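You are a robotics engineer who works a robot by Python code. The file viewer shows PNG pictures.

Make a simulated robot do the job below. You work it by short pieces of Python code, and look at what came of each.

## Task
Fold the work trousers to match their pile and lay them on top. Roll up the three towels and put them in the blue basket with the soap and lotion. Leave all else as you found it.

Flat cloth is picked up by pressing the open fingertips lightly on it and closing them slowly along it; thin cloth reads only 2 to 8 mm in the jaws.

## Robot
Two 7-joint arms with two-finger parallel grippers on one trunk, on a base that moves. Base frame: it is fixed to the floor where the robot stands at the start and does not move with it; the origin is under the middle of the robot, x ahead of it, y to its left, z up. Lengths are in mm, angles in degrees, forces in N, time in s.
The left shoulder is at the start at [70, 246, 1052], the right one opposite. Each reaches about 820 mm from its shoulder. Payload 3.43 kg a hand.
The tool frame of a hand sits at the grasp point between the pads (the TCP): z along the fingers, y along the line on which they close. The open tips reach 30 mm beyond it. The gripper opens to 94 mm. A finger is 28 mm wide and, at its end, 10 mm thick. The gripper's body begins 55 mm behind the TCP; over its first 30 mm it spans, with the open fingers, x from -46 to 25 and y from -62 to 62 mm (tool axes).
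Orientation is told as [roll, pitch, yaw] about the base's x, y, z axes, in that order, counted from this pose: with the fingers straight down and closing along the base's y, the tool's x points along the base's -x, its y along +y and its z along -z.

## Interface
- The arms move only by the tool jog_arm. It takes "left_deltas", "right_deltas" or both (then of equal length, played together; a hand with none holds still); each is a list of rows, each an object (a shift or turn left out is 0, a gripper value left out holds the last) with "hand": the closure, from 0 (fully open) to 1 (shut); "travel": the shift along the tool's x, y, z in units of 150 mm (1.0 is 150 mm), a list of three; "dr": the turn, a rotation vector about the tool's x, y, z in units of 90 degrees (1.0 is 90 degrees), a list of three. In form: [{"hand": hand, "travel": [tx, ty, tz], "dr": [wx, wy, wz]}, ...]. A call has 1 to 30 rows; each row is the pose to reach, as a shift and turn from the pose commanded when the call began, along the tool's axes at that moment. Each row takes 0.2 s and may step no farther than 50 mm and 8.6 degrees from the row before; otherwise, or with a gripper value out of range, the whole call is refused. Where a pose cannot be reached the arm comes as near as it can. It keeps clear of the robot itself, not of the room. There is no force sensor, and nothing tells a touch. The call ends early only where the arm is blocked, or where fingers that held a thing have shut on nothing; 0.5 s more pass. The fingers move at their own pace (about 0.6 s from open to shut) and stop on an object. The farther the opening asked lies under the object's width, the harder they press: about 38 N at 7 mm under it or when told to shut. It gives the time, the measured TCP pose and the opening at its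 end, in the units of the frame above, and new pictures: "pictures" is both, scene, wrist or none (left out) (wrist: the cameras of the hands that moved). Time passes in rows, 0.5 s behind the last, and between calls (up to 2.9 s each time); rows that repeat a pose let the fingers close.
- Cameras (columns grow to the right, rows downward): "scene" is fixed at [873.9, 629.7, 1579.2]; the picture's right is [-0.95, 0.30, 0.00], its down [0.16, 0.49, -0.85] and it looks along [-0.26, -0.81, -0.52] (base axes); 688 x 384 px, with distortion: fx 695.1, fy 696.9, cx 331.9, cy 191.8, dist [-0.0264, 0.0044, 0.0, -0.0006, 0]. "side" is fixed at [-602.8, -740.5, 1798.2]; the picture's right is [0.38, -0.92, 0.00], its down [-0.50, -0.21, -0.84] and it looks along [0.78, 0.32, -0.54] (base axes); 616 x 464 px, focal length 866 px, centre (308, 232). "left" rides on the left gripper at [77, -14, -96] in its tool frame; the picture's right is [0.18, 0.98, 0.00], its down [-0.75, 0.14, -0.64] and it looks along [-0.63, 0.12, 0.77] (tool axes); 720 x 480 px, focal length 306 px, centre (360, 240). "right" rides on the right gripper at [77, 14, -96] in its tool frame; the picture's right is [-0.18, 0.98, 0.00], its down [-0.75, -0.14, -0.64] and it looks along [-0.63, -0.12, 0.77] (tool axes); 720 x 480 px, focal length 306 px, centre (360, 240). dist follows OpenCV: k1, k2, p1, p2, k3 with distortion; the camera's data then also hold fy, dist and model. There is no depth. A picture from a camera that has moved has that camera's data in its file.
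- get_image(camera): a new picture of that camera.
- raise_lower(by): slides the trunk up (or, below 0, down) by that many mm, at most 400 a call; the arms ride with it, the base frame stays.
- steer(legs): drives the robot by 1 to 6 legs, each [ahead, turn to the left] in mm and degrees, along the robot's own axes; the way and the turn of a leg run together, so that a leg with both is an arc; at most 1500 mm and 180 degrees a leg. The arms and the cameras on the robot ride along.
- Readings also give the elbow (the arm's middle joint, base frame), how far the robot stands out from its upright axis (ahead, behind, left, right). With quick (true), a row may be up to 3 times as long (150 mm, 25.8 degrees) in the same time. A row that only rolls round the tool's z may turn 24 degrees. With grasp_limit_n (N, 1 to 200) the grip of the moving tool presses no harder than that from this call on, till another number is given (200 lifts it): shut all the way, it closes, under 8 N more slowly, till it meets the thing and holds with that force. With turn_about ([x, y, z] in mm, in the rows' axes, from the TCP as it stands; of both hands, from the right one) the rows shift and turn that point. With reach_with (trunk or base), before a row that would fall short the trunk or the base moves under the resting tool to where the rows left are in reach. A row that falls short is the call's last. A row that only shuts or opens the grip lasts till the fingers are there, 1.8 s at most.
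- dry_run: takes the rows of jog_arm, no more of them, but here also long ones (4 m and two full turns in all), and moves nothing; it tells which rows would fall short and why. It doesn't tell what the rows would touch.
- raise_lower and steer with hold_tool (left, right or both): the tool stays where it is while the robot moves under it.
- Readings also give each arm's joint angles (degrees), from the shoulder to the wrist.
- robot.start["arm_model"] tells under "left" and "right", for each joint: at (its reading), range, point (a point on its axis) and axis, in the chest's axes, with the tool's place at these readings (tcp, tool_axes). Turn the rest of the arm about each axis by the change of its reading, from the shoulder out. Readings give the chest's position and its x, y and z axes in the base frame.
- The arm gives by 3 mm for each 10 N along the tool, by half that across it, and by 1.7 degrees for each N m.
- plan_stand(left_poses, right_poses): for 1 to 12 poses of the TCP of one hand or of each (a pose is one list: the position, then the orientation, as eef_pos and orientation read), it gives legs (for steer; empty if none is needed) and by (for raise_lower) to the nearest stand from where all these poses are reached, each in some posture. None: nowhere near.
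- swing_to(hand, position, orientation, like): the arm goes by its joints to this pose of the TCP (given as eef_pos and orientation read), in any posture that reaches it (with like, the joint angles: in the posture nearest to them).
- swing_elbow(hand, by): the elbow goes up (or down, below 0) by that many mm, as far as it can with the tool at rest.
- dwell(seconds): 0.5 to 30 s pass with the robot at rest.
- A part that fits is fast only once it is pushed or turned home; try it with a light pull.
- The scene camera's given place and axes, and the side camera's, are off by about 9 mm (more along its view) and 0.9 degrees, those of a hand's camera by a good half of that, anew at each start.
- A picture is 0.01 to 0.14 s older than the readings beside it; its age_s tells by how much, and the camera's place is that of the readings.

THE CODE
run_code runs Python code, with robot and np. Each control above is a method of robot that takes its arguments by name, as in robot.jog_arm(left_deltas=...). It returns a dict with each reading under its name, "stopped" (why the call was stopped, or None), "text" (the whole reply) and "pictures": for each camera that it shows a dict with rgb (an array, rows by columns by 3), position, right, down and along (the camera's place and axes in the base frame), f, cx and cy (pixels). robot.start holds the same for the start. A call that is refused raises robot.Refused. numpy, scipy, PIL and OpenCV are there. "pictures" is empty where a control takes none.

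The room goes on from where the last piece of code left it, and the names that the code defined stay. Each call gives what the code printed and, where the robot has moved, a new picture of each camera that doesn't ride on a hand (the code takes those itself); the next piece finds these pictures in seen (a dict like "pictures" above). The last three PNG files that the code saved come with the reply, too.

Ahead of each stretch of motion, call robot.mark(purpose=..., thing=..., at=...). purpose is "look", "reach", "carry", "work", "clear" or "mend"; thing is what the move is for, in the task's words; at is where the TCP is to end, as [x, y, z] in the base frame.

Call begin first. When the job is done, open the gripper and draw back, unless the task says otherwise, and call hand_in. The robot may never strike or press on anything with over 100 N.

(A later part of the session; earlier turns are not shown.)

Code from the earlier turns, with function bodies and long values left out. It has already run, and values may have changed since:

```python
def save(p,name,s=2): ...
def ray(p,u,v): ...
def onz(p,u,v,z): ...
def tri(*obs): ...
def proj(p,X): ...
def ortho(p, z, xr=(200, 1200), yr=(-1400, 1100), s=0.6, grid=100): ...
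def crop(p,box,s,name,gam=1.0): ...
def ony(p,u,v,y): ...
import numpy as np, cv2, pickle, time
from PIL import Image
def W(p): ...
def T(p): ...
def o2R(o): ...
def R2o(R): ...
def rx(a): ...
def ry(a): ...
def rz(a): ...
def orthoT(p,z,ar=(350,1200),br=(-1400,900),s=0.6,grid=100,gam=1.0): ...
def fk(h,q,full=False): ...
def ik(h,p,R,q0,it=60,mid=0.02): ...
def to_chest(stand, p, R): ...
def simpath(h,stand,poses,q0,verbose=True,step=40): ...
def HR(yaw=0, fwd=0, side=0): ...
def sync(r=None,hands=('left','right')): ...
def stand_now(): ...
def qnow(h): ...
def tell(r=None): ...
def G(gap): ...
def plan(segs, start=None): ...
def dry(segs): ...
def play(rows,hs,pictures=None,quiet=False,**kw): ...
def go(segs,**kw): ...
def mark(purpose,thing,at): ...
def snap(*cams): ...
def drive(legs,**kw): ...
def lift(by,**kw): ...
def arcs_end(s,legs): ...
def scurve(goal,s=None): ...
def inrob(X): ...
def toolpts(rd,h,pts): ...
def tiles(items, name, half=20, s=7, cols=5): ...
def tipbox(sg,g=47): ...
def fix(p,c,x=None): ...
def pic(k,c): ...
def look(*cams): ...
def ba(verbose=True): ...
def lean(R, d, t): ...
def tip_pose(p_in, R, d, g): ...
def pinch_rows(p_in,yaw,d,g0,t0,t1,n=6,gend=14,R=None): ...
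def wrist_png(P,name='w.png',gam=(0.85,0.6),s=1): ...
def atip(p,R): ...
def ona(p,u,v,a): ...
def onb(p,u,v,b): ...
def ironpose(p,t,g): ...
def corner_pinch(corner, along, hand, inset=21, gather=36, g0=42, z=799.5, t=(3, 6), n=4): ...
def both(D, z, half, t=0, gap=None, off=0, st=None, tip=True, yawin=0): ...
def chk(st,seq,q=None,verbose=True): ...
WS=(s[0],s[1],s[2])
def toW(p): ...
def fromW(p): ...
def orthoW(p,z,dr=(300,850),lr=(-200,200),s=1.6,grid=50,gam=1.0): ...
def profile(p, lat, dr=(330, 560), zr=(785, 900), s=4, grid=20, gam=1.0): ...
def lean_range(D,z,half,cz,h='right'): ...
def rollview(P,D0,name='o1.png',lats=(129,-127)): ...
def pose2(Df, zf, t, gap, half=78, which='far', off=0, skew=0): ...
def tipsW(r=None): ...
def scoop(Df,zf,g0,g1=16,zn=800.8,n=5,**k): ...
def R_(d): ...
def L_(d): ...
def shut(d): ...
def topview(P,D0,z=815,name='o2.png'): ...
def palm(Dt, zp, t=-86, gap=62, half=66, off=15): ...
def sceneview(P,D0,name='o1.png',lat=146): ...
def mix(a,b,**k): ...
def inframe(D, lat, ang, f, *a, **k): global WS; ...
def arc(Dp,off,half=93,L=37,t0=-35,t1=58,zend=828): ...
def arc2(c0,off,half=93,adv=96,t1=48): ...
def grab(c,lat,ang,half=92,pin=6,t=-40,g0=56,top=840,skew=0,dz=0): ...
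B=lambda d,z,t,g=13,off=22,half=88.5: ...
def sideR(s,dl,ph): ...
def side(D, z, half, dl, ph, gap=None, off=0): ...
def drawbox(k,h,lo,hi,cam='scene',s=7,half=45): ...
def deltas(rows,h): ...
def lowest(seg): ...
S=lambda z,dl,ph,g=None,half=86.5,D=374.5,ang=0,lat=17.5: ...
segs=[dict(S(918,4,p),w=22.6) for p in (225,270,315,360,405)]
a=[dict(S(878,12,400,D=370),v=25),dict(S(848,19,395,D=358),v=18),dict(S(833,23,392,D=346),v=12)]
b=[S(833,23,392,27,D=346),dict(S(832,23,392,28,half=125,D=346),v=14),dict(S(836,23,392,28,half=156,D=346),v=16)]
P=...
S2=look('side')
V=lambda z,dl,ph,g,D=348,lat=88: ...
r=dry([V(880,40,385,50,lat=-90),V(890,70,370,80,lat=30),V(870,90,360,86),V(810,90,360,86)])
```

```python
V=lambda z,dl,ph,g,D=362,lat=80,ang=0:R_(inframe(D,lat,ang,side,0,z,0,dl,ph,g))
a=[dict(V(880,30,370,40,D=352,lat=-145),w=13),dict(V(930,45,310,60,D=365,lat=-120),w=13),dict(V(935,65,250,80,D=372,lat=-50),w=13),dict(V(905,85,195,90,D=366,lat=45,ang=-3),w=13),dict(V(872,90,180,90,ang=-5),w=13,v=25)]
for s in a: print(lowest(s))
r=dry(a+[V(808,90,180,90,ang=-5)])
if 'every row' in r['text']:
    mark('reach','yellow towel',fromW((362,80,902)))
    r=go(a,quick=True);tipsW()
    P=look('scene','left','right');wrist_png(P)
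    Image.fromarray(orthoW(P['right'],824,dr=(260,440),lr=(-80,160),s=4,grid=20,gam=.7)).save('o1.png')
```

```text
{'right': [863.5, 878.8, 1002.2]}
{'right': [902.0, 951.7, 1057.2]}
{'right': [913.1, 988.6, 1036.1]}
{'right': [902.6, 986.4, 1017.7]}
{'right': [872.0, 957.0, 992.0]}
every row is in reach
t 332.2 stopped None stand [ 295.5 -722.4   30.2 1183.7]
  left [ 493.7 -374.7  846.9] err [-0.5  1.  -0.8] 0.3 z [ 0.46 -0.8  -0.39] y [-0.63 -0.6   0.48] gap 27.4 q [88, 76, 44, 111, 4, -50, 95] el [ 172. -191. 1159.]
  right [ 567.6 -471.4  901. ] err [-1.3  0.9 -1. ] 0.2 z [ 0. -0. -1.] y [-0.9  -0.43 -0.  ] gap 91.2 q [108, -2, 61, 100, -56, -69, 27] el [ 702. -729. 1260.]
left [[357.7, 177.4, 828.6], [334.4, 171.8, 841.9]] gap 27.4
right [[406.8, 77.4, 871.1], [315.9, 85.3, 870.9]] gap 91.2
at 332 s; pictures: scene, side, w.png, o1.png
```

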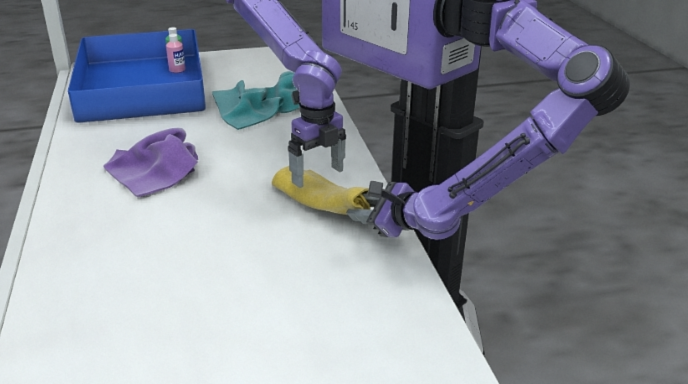

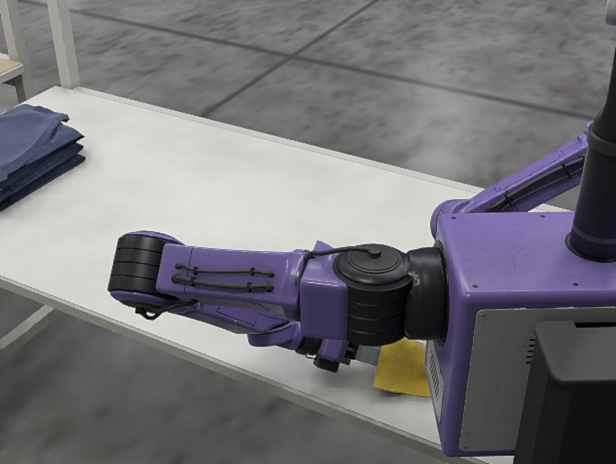

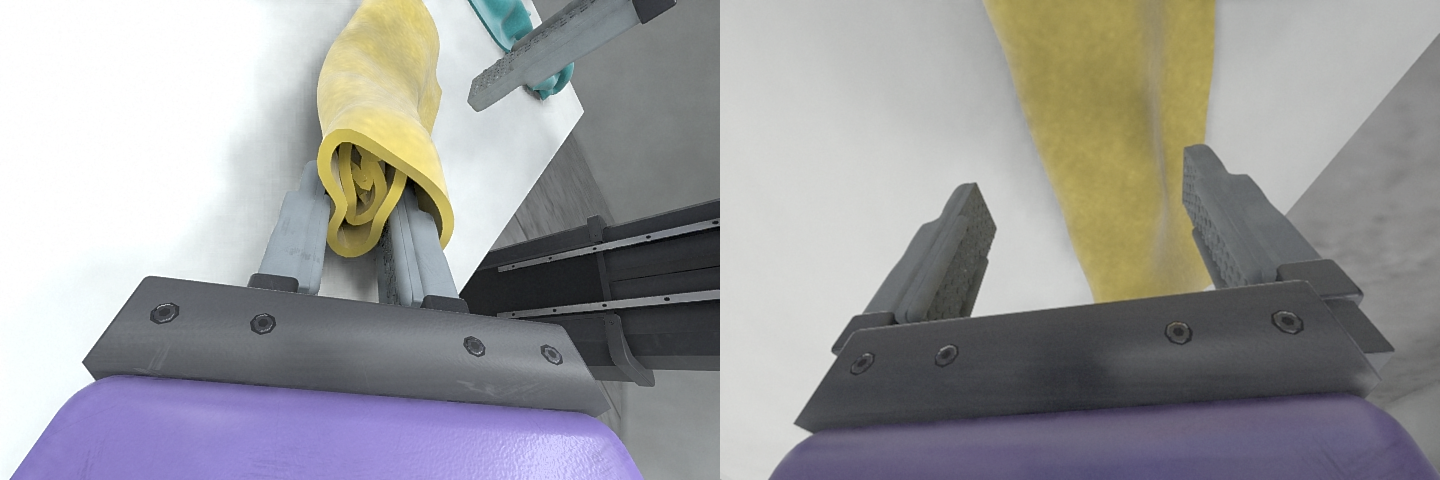

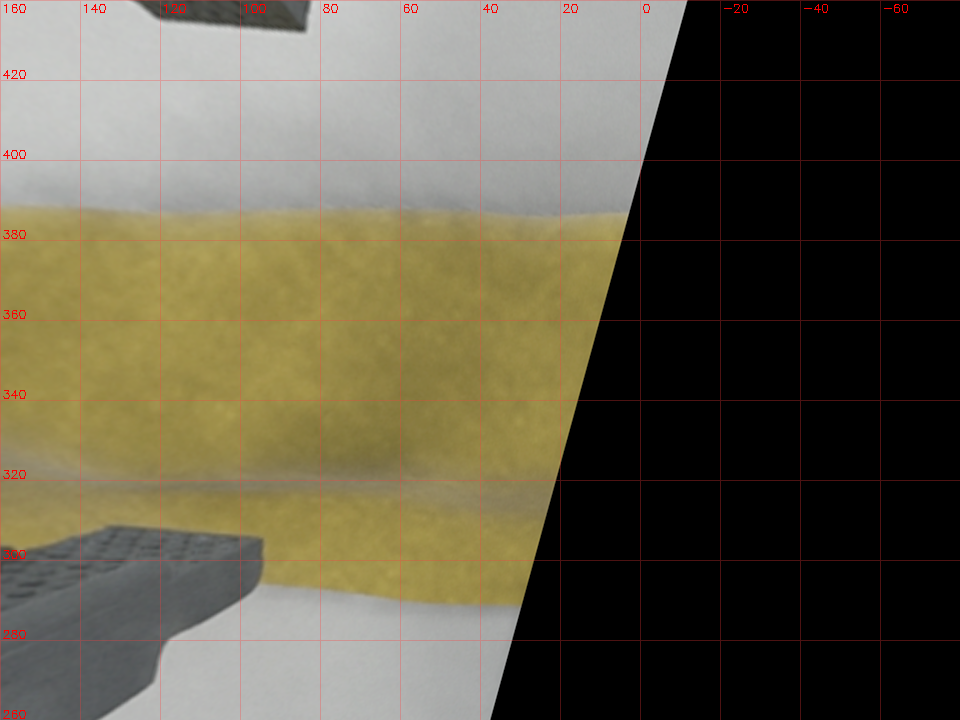

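```python
V=lambda z,g,D=354,lat=82,ang=0:R_(inframe(D,lat,ang,side,0,z,0,90,180,g))
a=[dict(V(840,86),v=25),dict(V(809,84),v=14),V(810,68),V(813,53),V(817,40),V(821,30),V(823,23),V(823.5,23)]
SL=lambda z,dl,ph,g,half,D=346:L_(side(D,z,half,dl,ph,g,off=17.5))
b=[SL(840,23,392,40,156),dict(SL(841,23,392,42,190),v=12),dict(SL(848,23,392,42,228),v=16)]
r=dry(a+b)
if 'every row' in r['text']:
    mark('reach','yellow towel',fromW((354,82,850)))
    r=go(a,quiet=True)
    mark('clear','yellow towel',fromW((346,273,860)))
    r=go(b);tipsW()
    P=look('scene','left','right');wrist_png(P);crop(P['scene'],(220,100,440,270),5,'o1.png')
```

```text
every row is in reach
t 336.7 stopped None stand [ 295.7 -722.8   30.2 1182.5]
  left [ 457.6 -312.5  859.6] err [-0.4  0.9 -0.1] 0.4 z [ 0.46 -0.8  -0.39] y [-0.63 -0.6   0.49] gap 40.3 q [94, 85, 42, 106, 2, -65, 103] el [ 129. -204. 1164.]
  right [ 560.3 -474.2  852.7] err [-0.7  0.4 -0.8] 0.2 z [ 0. -0. -1.] y [-0.87 -0.5  -0.  ] gap 24.3 q [102, -4, 58, 98, -63, -65, 24] el [ 702. -717. 1227.]
left [[363.2, 250.5, 838.2], [328.9, 242.4, 857.8]] gap 40.3
right [[365.8, 82.6, 822.7], [341.5, 82.6, 822.7]] gap 24.3
at 337 s; pictures: scene, side, w.png, o1.png
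```

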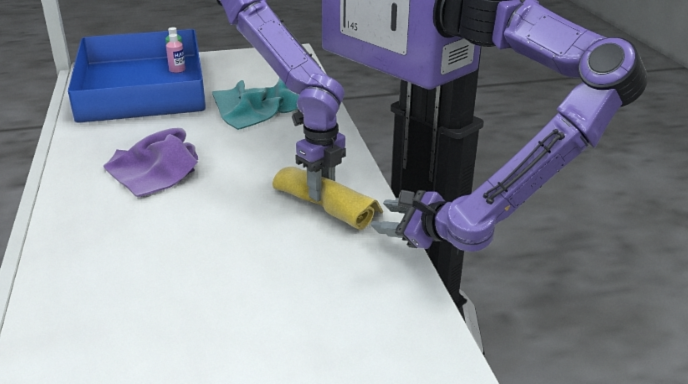

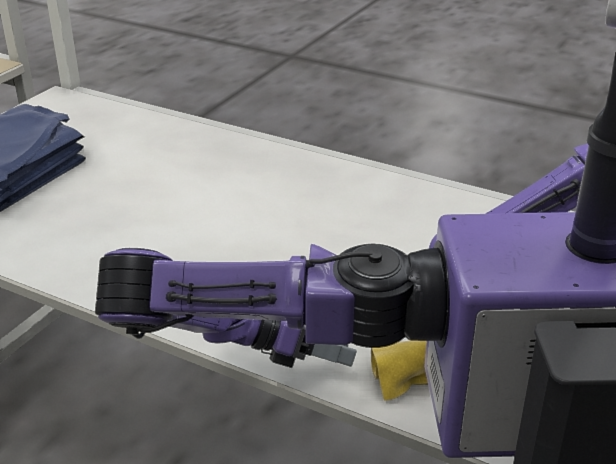

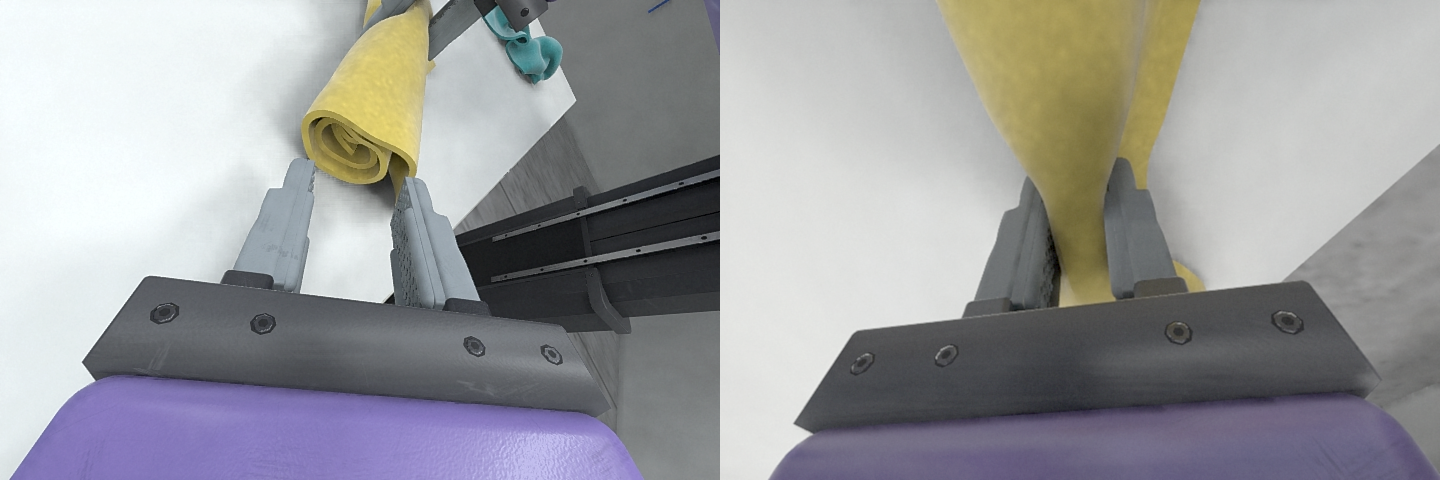

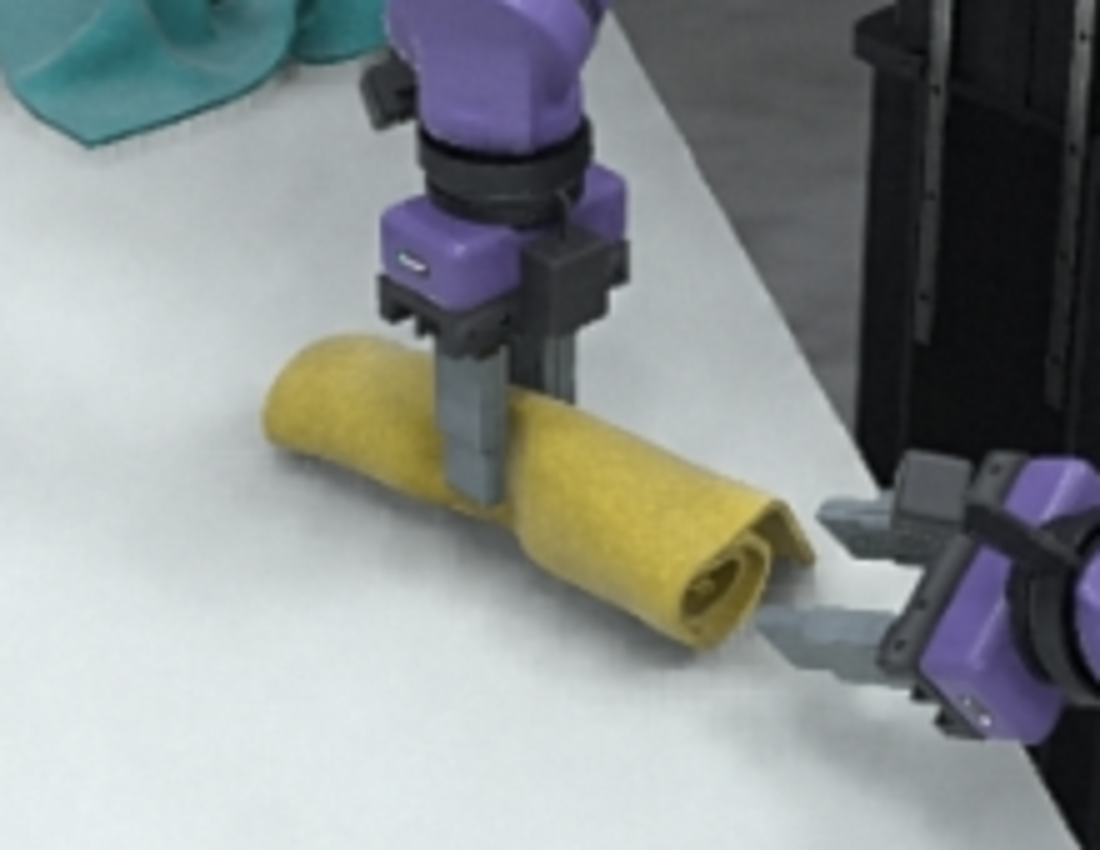

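```python
def Rrel(D,lat,z,yaw,g,fwd=0,sd=0):
    R=rz(WS[2])@HR(yaw,fwd,sd);return (fromW((D,lat,z))-30*R[:,2],R,g)
Lh=lambda D,lat,z,dl,ph,g:side(D,z,0,dl,ph,g,off=lat)['left']
segs=[dict(right=Rrel(356,78,880,90,20),left=Lh(352,255,885,30,372,40),w=13,v=30),
      dict(right=Rrel(400,10,960,78,20),left=Lh(390,250,935,45,310,40),w=13),
      dict(right=Rrel(450,-110,990,50,20),left=Lh(440,225,950,65,250,40),w=13),
      dict(right=Rrel(495,-230,992,18,20),left=Lh(485,190,950,85,197,40),w=13),
      dict(right=Rrel(520,-300,992,0,20),left=Lh(500,170,945,90,180,40),w=13)]
r=dry(segs)
if 'every row' in r['text']:
    mark('carry','yellow towel',(940,-1046,853))
    r=go(segs,quick=True)
    r=drive([[50,-30.2]])
    P=look();wrist_png(P)
    Image.fromarray(orthoT(P['scene'],803,ar=(400,1150),br=(-1450,-450),s=1.2,grid=50)).save('o1.png')
```

```text
every row is in reach
t 341.1 stopped None stand [ 295.8 -722.8   30.2 1183.1]
  left [ 642.9 -324.9  974.4] err [-0.   0.2 -0.6] 0.3 z [-0.  0. -1.] y [0.87 0.5  0.  ] gap 40.3 q [107, 43, 67, 103, -53, -92, -7] el [ 337. -209. 1238.]
  right [ 896.  -721.  1021.3] err [-0.6  0.3 -0.7] 0.3 z [-0.  0. -1.] y [-0.5   0.86  0.01] gap 21.1 q [134, 48, 36, 98, -39, -83, 56] el [ 725. -993. 1311.]
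t 343.5 stopped None stand [ 3.4410e+02 -7.1050e+02  1.0000e-01  1.1831e+03]
  left [ 844.2 -540.1  974.5] err [0. 0. 0.] 0.0 z [-0.  0. -1.] y [1. 0. 0.] gap 40.3 q [107, 43, 67, 103, -53, -91, -7] el [ 637. -286. 1238.]
  right [  864.1 -1009.7  1021.2] err [0. 0. 0.] 0.0 z [-0. -0. -1.] y [-0.  1. -0.] gap 21.1 q [134, 47, 36, 98, -39, -83, 56] el [  580. -1157.  1313.]
at 344 s; pictures: scene, side, w.png, o1.png
```

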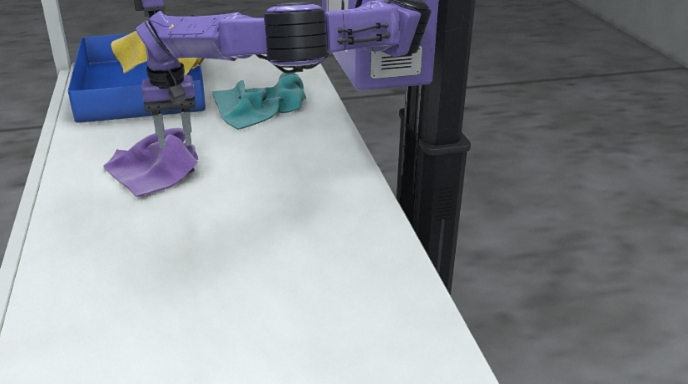

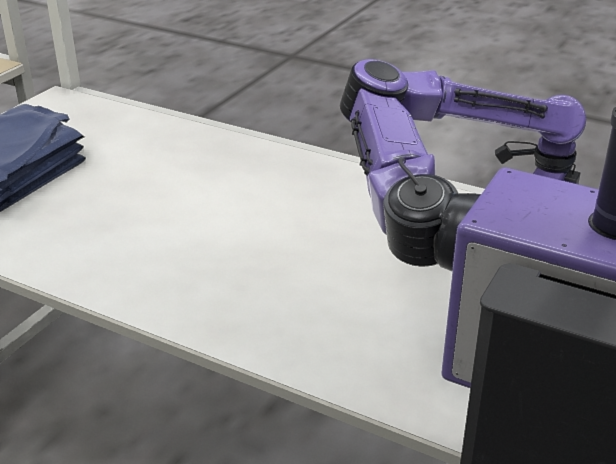

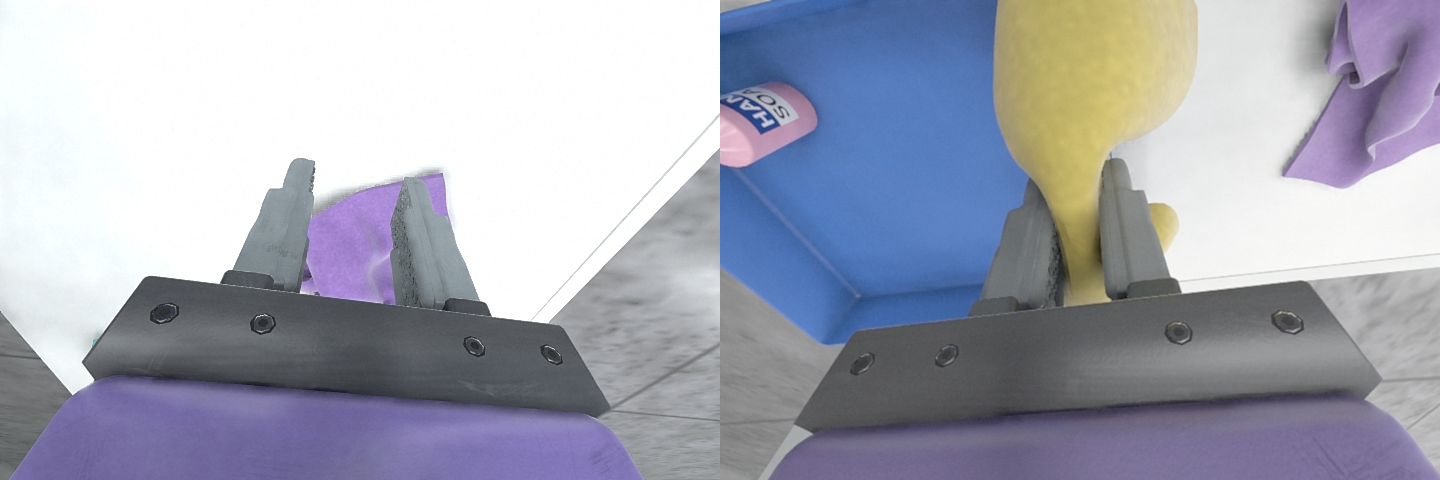

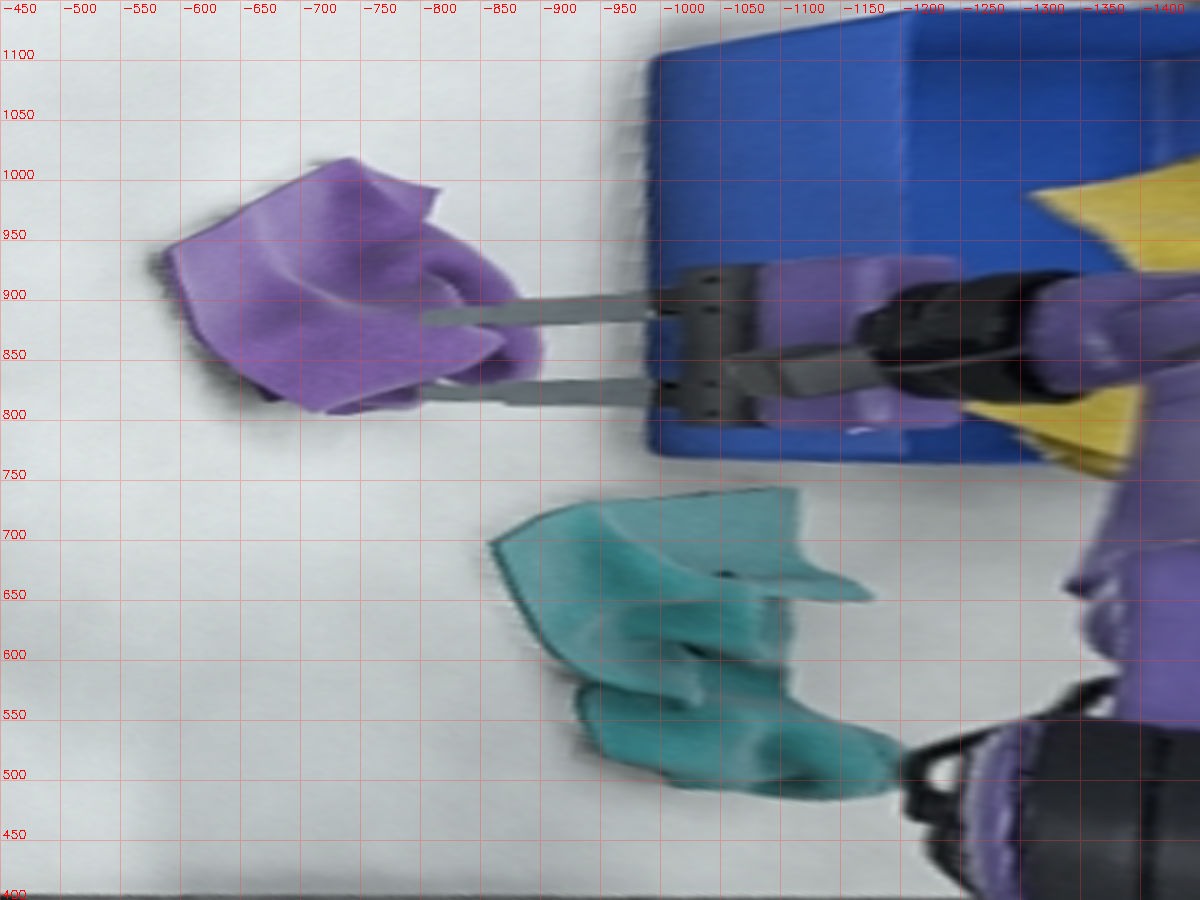

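```python
Image.fromarray(np.hstack([orthoT(P['left'],805,ar=(780,1060),br=(-720,-520),s=3,grid=20,gam=1.6),orthoT(P['right'],805,ar=(780,1060),br=(-920,-680),s=3,grid=20)])).save('o1.png')
crop(P['scene'],(60,10,240,210),5,'o2.png')
a=Image.fromarray(P['right']['rgb']).crop((540,0,720,220)).resize((720,880),Image.BICUBIC);a.save('o3.png')
```

```text
at 344 s; pictures: o1.png, o2.png, o3.png
```

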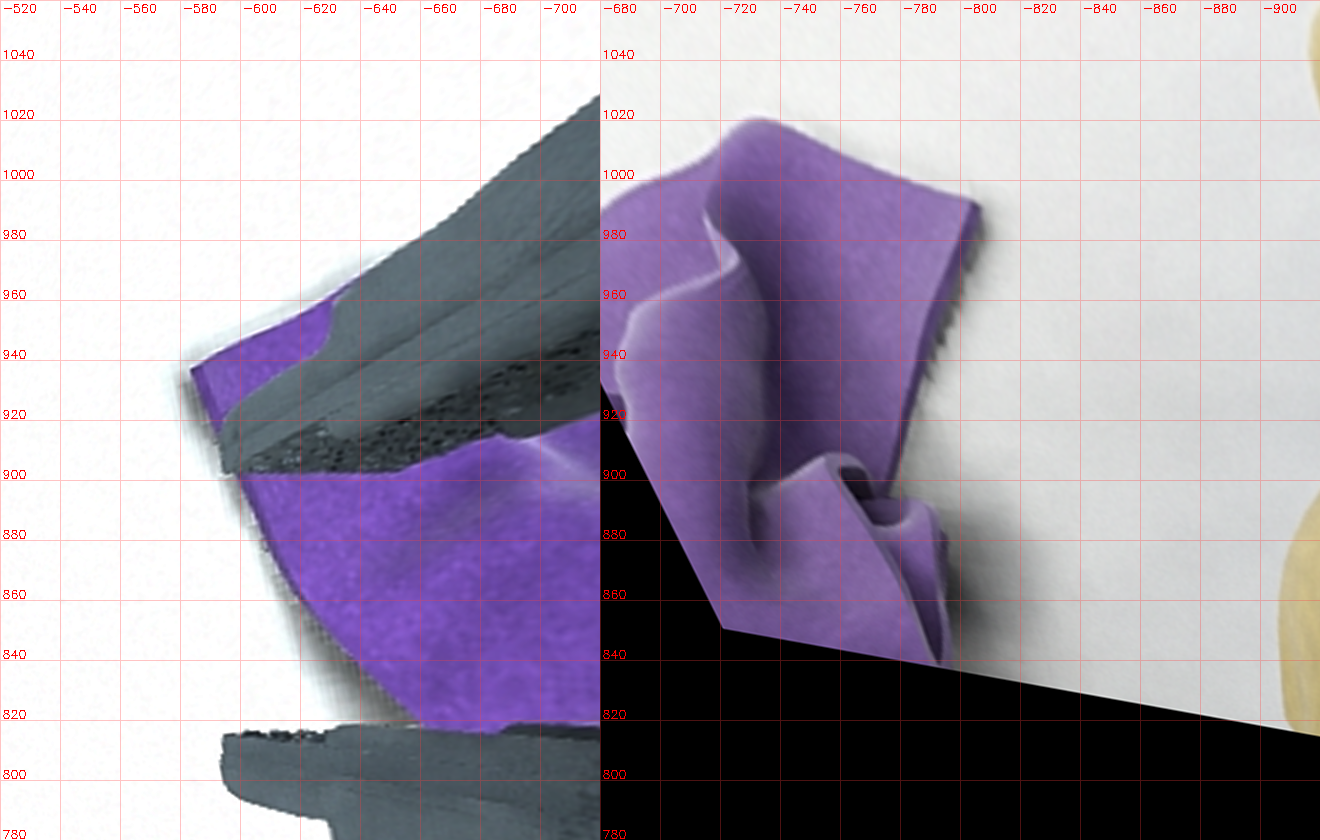

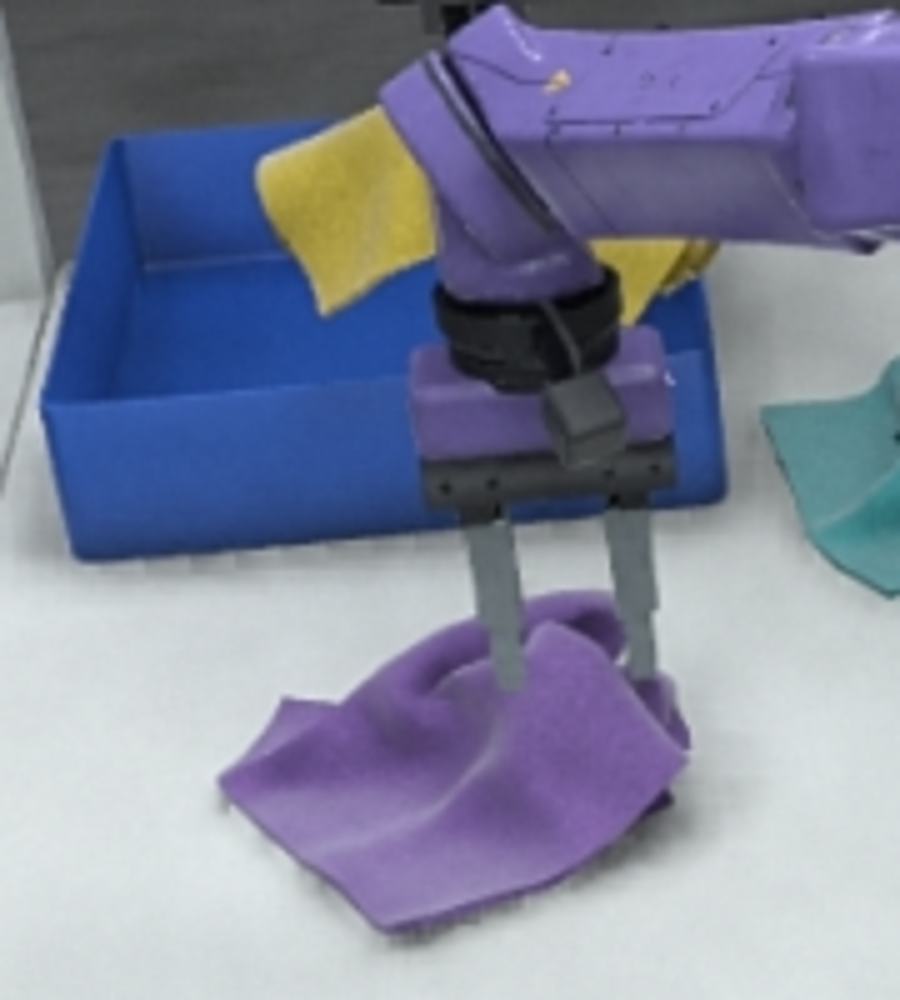

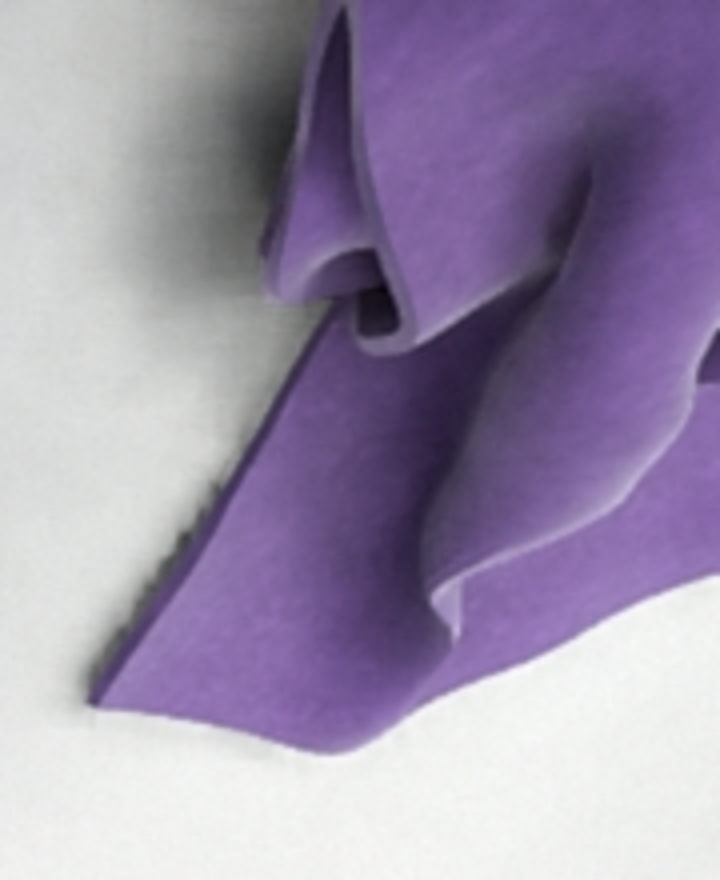

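```python
rowsA,dA,yawA=corner_pinch((937,-584),(0.43,-0.90),'left',inset=20,gather=33,g0=39)
rowsB,dB,yawB=corner_pinch((992,-803),(0.32,0.95),'right',inset=20,gather=33,g0=39)
print(yawA,dA,rowsA[0][0],yawB,dB,rowsB[0][0])
up=lambda row,dz:(row[0]+[0,0,dz],row[1],row[2])
def Rb(a,b,z,tilt,g,yaw=0):
    R=lean(HR(yaw),(0,1),tilt);return (np.array([a,b,z])-30*R[:,2],R,g)
segs=[dict(right=Rb(920,-1100,980,12,20),left=up(rowsA[0],105),v=40),dict(right=Rb(938,-1132,905,30,20),left=up(rowsA[0],62),v=30)]
seg2=[dict(right=Rb(938,-1128,862,30,20),v=20),dict(right=Rb(938,-1102,840,23,20),v=18),dict(right=Rb(938,-1072,830,11,20),v=16),dict(right=Rb(938,-1050,827,0,20),v=14)]
for s in seg2: print(lowest(s))
r=dry(segs+seg2)
if 'every row' in r['text']:
    mark('carry','yellow towel',(938,-1050,857))
    r=go(segs)
    P=look('scene','left','right');wrist_png(P,gam=(1.4,.7));crop(P['scene'],(60,10,240,210),5,'o2.png')
```

```text
-64.46256560936368 [0.90230382 0.43110071] [ 934.83348748 -607.20059466  828.4383349 ] 71.38430799266897 [ 0.94768102 -0.31921887] [ 987.05329151 -780.2295928   828.4383349 ]
{'right': [852.0, 910.6, 956.0]}
{'right': [832.2, 898.7, 943.1]}
{'right': [826.2, 903.9, 944.5]}
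{'right': [827.0, 912.0, 947.0]}
every row is in reach
t 346.0 stopped None stand [ 3.4370e+02 -7.0980e+02  1.0000e-01  1.1832e+03]
  left [ 934.4 -607.1  890.7] err [-0.5  0.1  0.3] 0.2 z [-0.05 -0.02 -1.  ] y [ 0.9   0.43 -0.05] gap 40.3 q [94, 18, 65, 66, -49, -84, 3] el [ 698. -401. 1190.]
  right [  937.4 -1116.4   931.7] err [-0.6  0.6  0.7] 0.3 z [-0.   -0.5  -0.87] y [ 0.    0.87 -0.5 ] gap 21.0 q [115, 30, 28, 74, -56, -82, 56] el [  658. -1089.  1269.]
at 346 s; pictures: scene, side, w.png, o2.png
```

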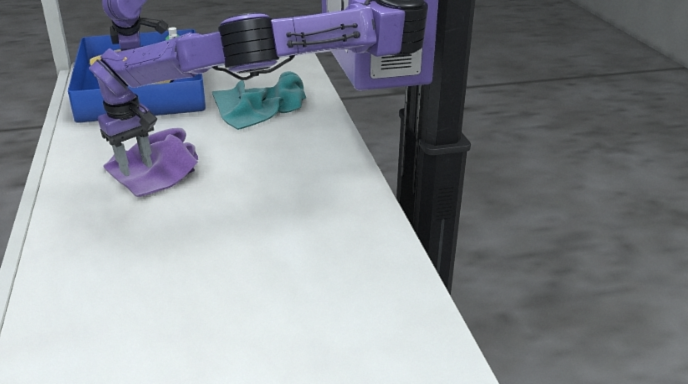

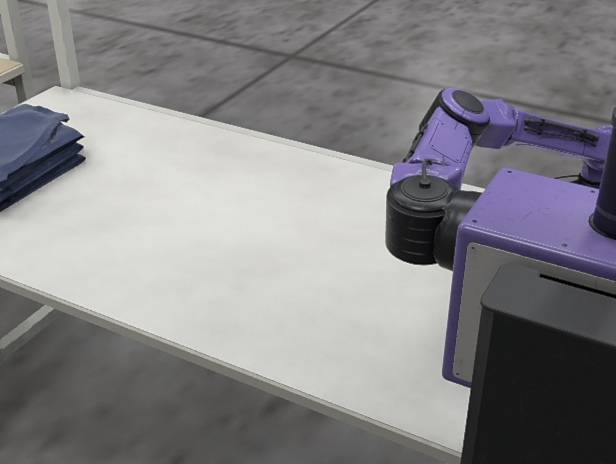

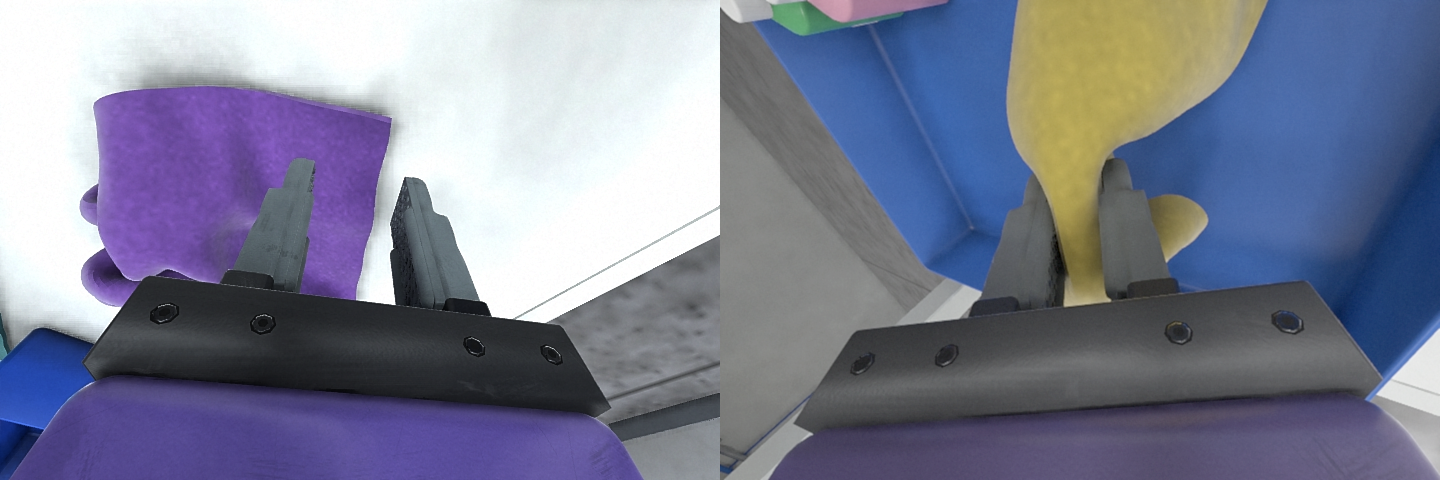

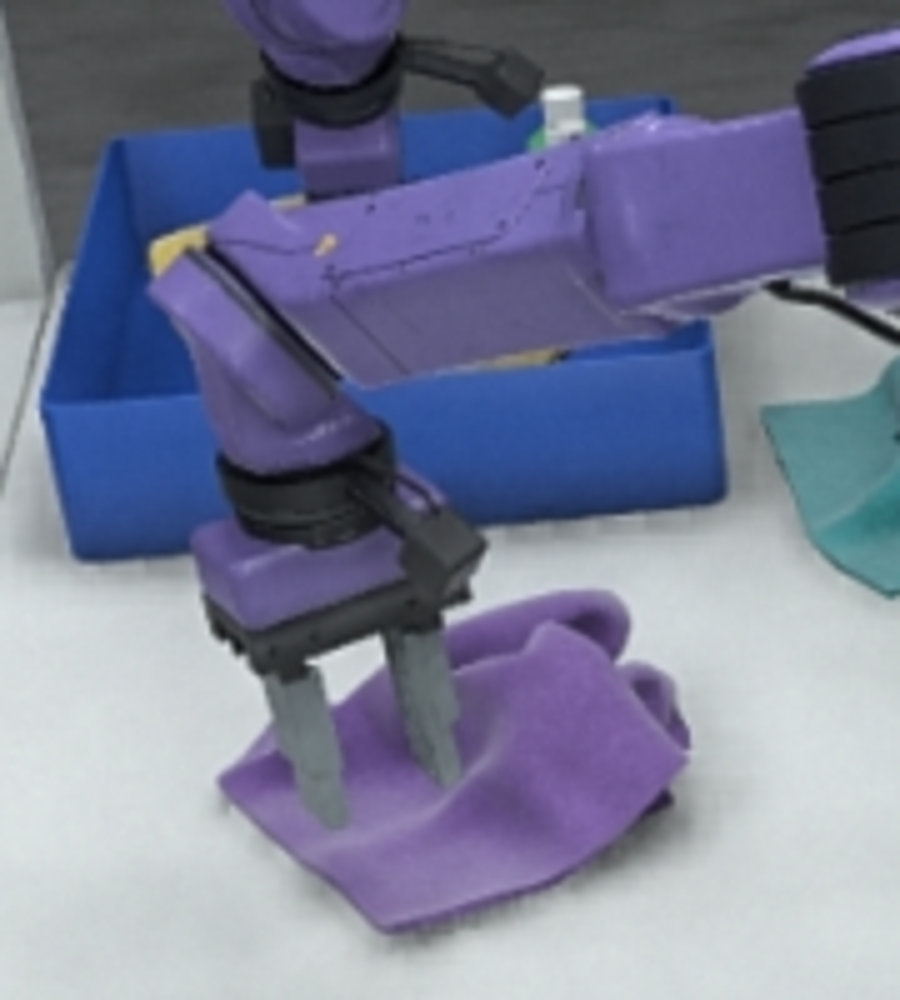

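```python
r=go(seg2)
P0=look('right')
rel=[dict(right=Rb(938,-1056,824,0,33)),dict(right=Rb(938,-1064,824,0,52)),dict(right=Rb(938,-1072,825,0,74)),dict(right=Rb(938,-1072,828,0,76)),dict(right=Rb(940,-1072,880,0,76),v=26),dict(right=Rb(950,-1066,935,0,70),v=35)]
mark('clear','yellow towel',(950,-1066,965))
r=go(rel)
P=look('scene','left','right');wrist_png({'left':P0['right'],'right':P['right']},gam=(.7,.7))
Image.fromarray(orthoT(P['right'],828,ar=(760,1130),br=(-1330,-970),s=2.4,grid=50,gam=.7)).save('o1.png')
```

```text
t 349.7 stopped None stand [ 3.437e+02 -7.099e+02  1.000e-01  1.183e+03]
  left [ 934.3 -606.9  890.8] err [-0.6  0.3  0.4] 0.2 z [-0.05 -0.02 -1.  ] y [ 0.9   0.43 -0.05] gap 40.3 q [94, 18, 65, 66, -49, -84, 3] el [ 698. -401. 1190.]
  right [  938.  -1049.6   857.8] err [-0.   0.4  0.8] 0.5 z [ 0.   -0.01 -1.  ] y [-0.    1.   -0.01] gap 21.0 q [103, 38, 42, 69, -44, -68, 38] el [  654. -1117.  1215.]
t 352.1 stopped None stand [ 3.4380e+02 -7.0980e+02  1.0000e-01  1.1827e+03]
  left [ 934.4 -606.9  890.8] err [-0.5  0.3  0.4] 0.2 z [-0.05 -0.02 -1.  ] y [ 0.9   0.43 -0.05] gap 40.3 q [94, 18, 65, 66, -49, -84, 3] el [ 698. -401. 1190.]
  right [  949.2 -1065.1   965.4] err [-0.8  0.9  0.4] 0.1 z [ 0. -0. -1.] y [-0.  1. -0.] gap 70.6 q [114, 41, 44, 70, -37, -83, 40] el [  636. -1130.  1257.]
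at 352 s; pictures: scene, side, w.png, o1.png
```

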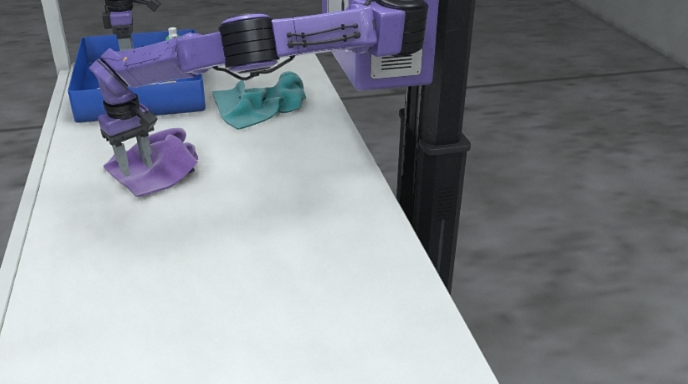

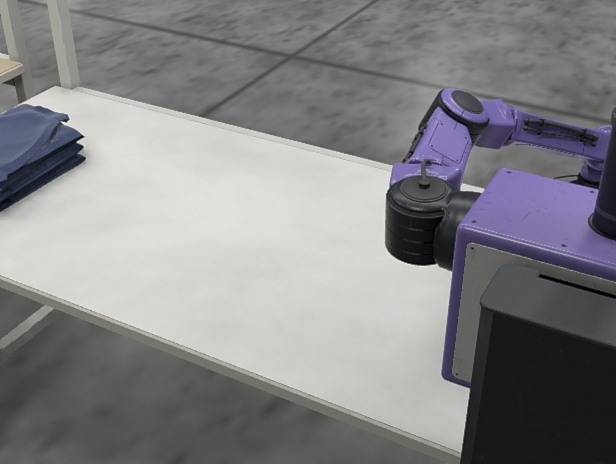

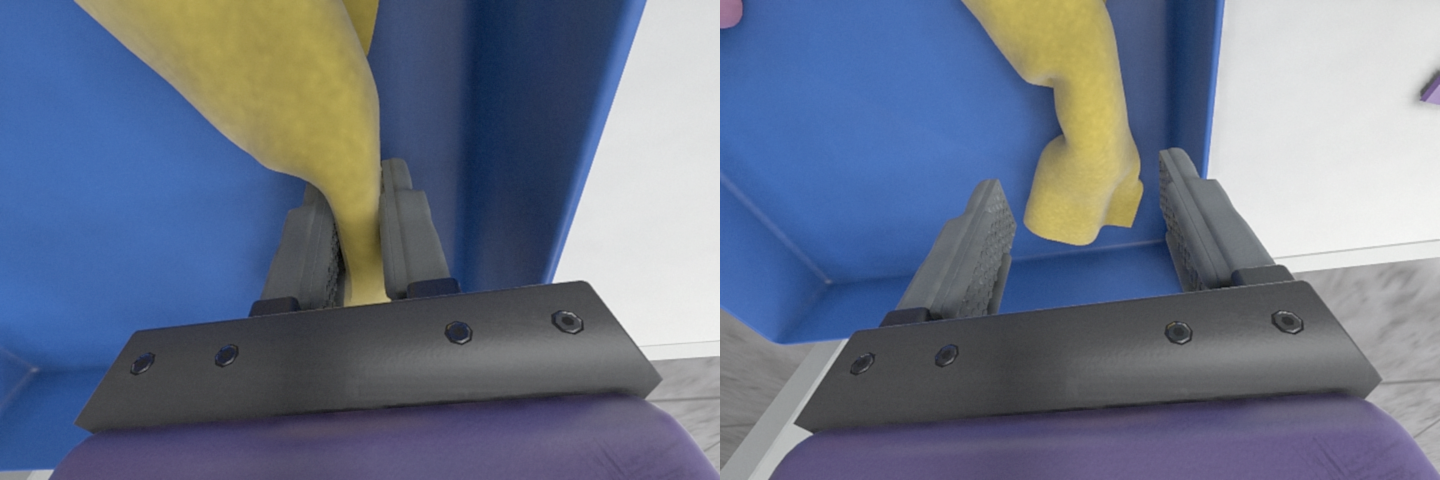

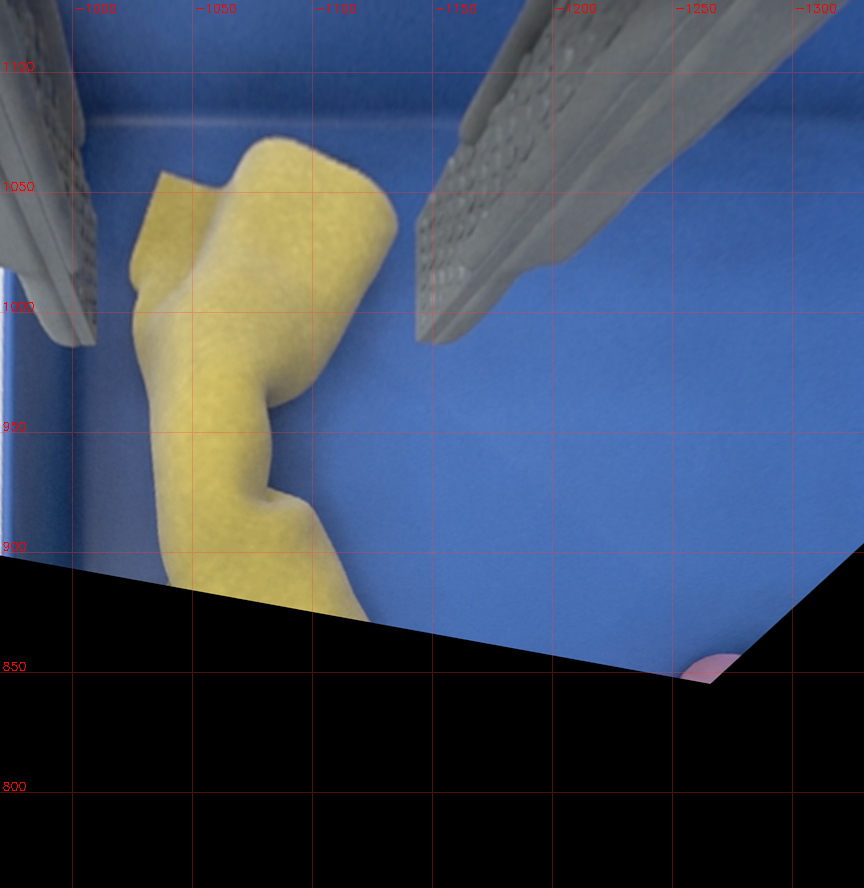

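```python
def Rv(a,b,z,yaw,g,fwd=0,sd=0):
    R=HR(yaw,fwd,sd);return (np.array([a,b,z])-30*R[:,2],R,g)
segs=[dict(right=Rv(940,-1150,915,90,94),w=13)]
r=dry(segs+[dict(right=Rv(940,-1150,812,90,94)),dict(right=Rv(940,-1076,812,90,94))])
if 'every row' in r['text']:
    mark('mend','yellow towel',(940,-1150,945))
    r=go(segs,quick=True)
    P=look('right');wrist_png(P,gam=(.7,.7))
    Image.fromarray(orthoT(P['right'],828,ar=(740,1130),br=(-1230,-970),s=2.4,grid=50,gam=.7)).save('o1.png')
```

```text
every row is in reach
t 354.1 stopped None stand [ 3.4390e+02 -7.0990e+02  1.0000e-01  1.1831e+03]
  left [ 934.5 -606.9  890.8] err [-0.4  0.3  0.4] 0.1 z [-0.05 -0.02 -1.  ] y [ 0.9   0.43 -0.05] gap 40.3 q [94, 18, 65, 66, -49, -84, 3] el [ 698. -401. 1190.]
  right [  940.1 -1149.7   945.4] err [0.1 0.3 0.4] 0.2 z [-0.  0. -1.] y [-1. -0.  0.] gap 93.4 q [103, 51, 58, 63, -46, -89, -56] el [  614. -1165.  1214.]
at 354 s; pictures: scene, side, w.png, o1.png
```

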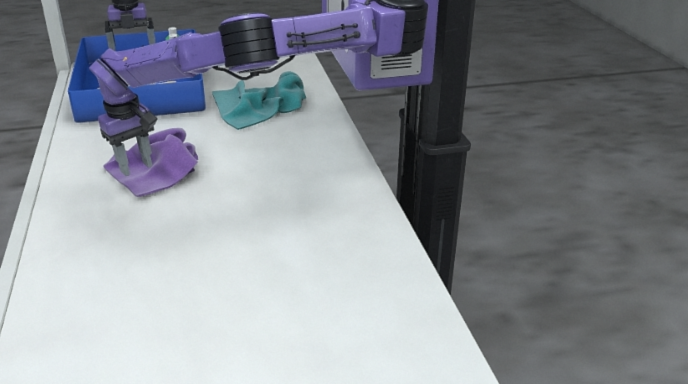

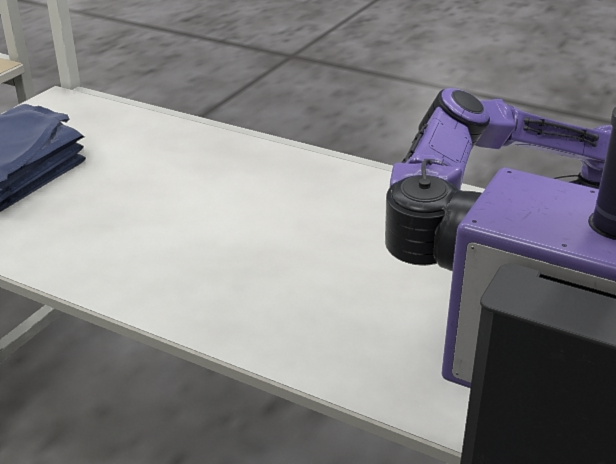

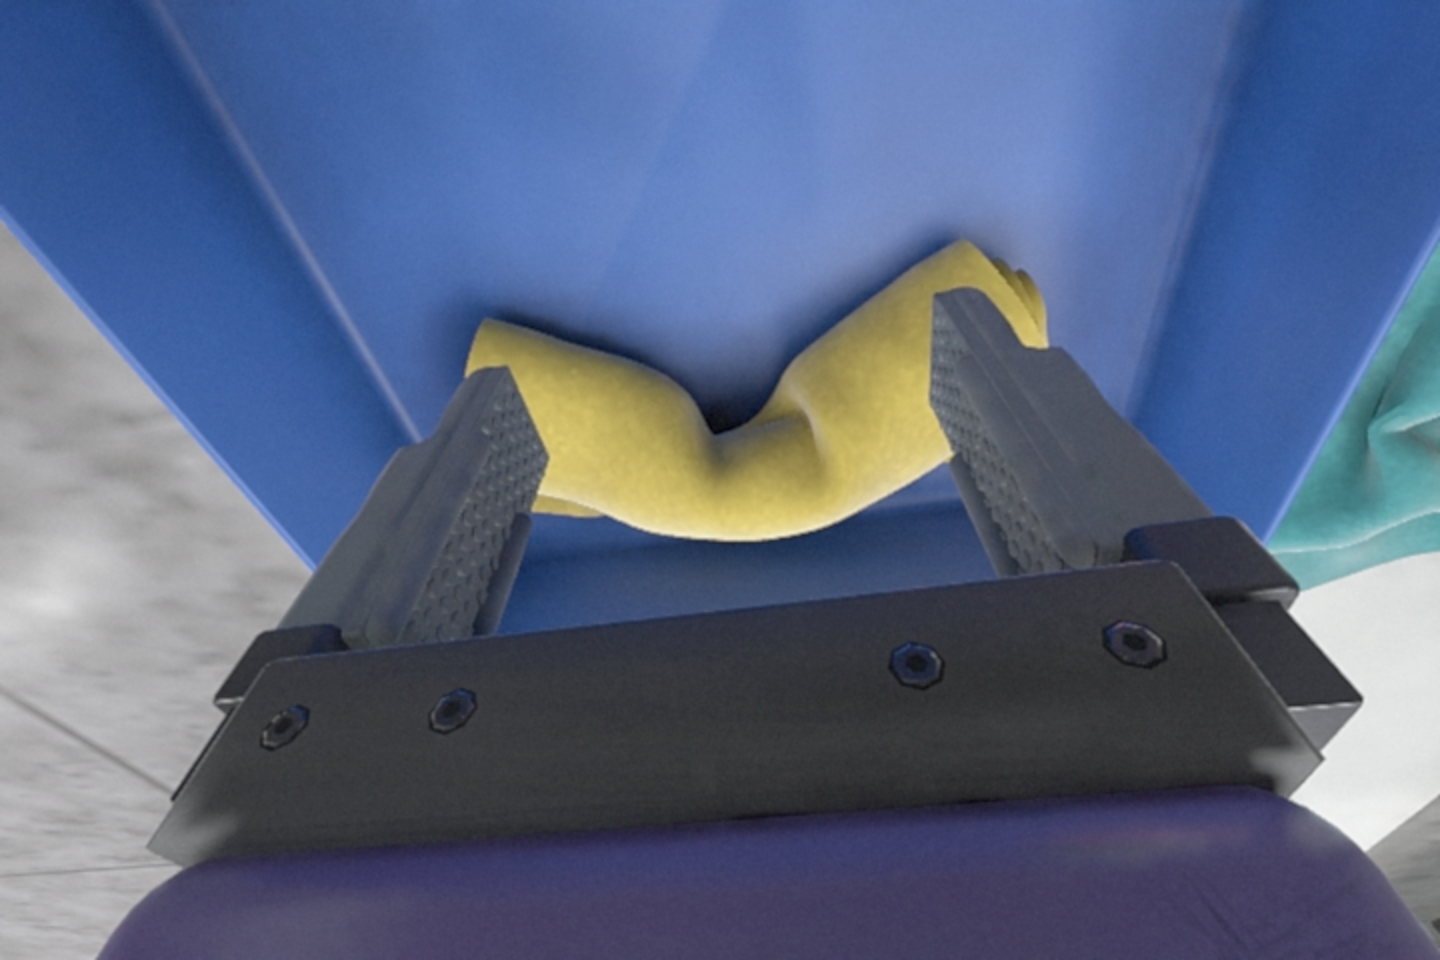

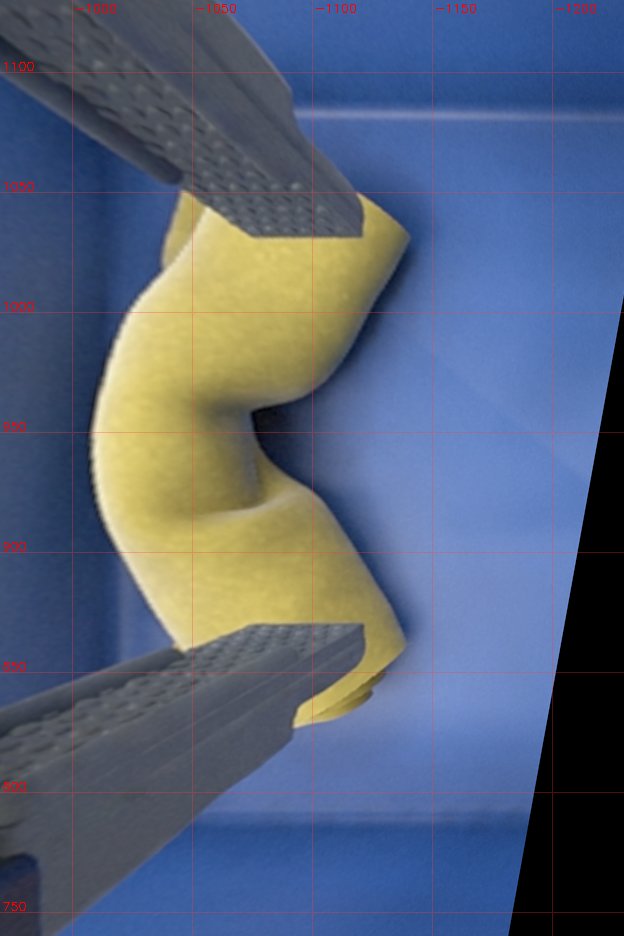

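```python
segs=[dict(right=Rv(946,-1152,850,90,94),v=35),dict(right=Rv(946,-1148,813,90,94),v=20),dict(right=Rv(946,-1078,813,90,94),v=14)]
mark('mend','yellow towel',(946,-1078,843))
r=go(segs)
P=look('right');wrist_png(P,gam=(.7,.7))
```

```text
t 356.5 stopped None stand [ 3.4390e+02 -7.0990e+02  1.0000e-01  1.1831e+03]
  left [ 934.7 -606.9  890.6] err [-0.2  0.3  0.2] 0.1 z [-0.05 -0.02 -1.  ] y [ 0.9   0.43 -0.05] gap 40.3 q [94, 18, 65, 65, -49, -84, 3] el [ 698. -401. 1190.]
  right [  946.  -1077.4   843.3] err [0.  0.6 0.3] 0.2 z [-0.  0. -1.] y [-1.  0.  0.] gap 93.4 q [92, 42, 58, 62, -52, -75, -53] el [  646. -1132.  1174.]
at 356 s; pictures: scene, side, w.png
```

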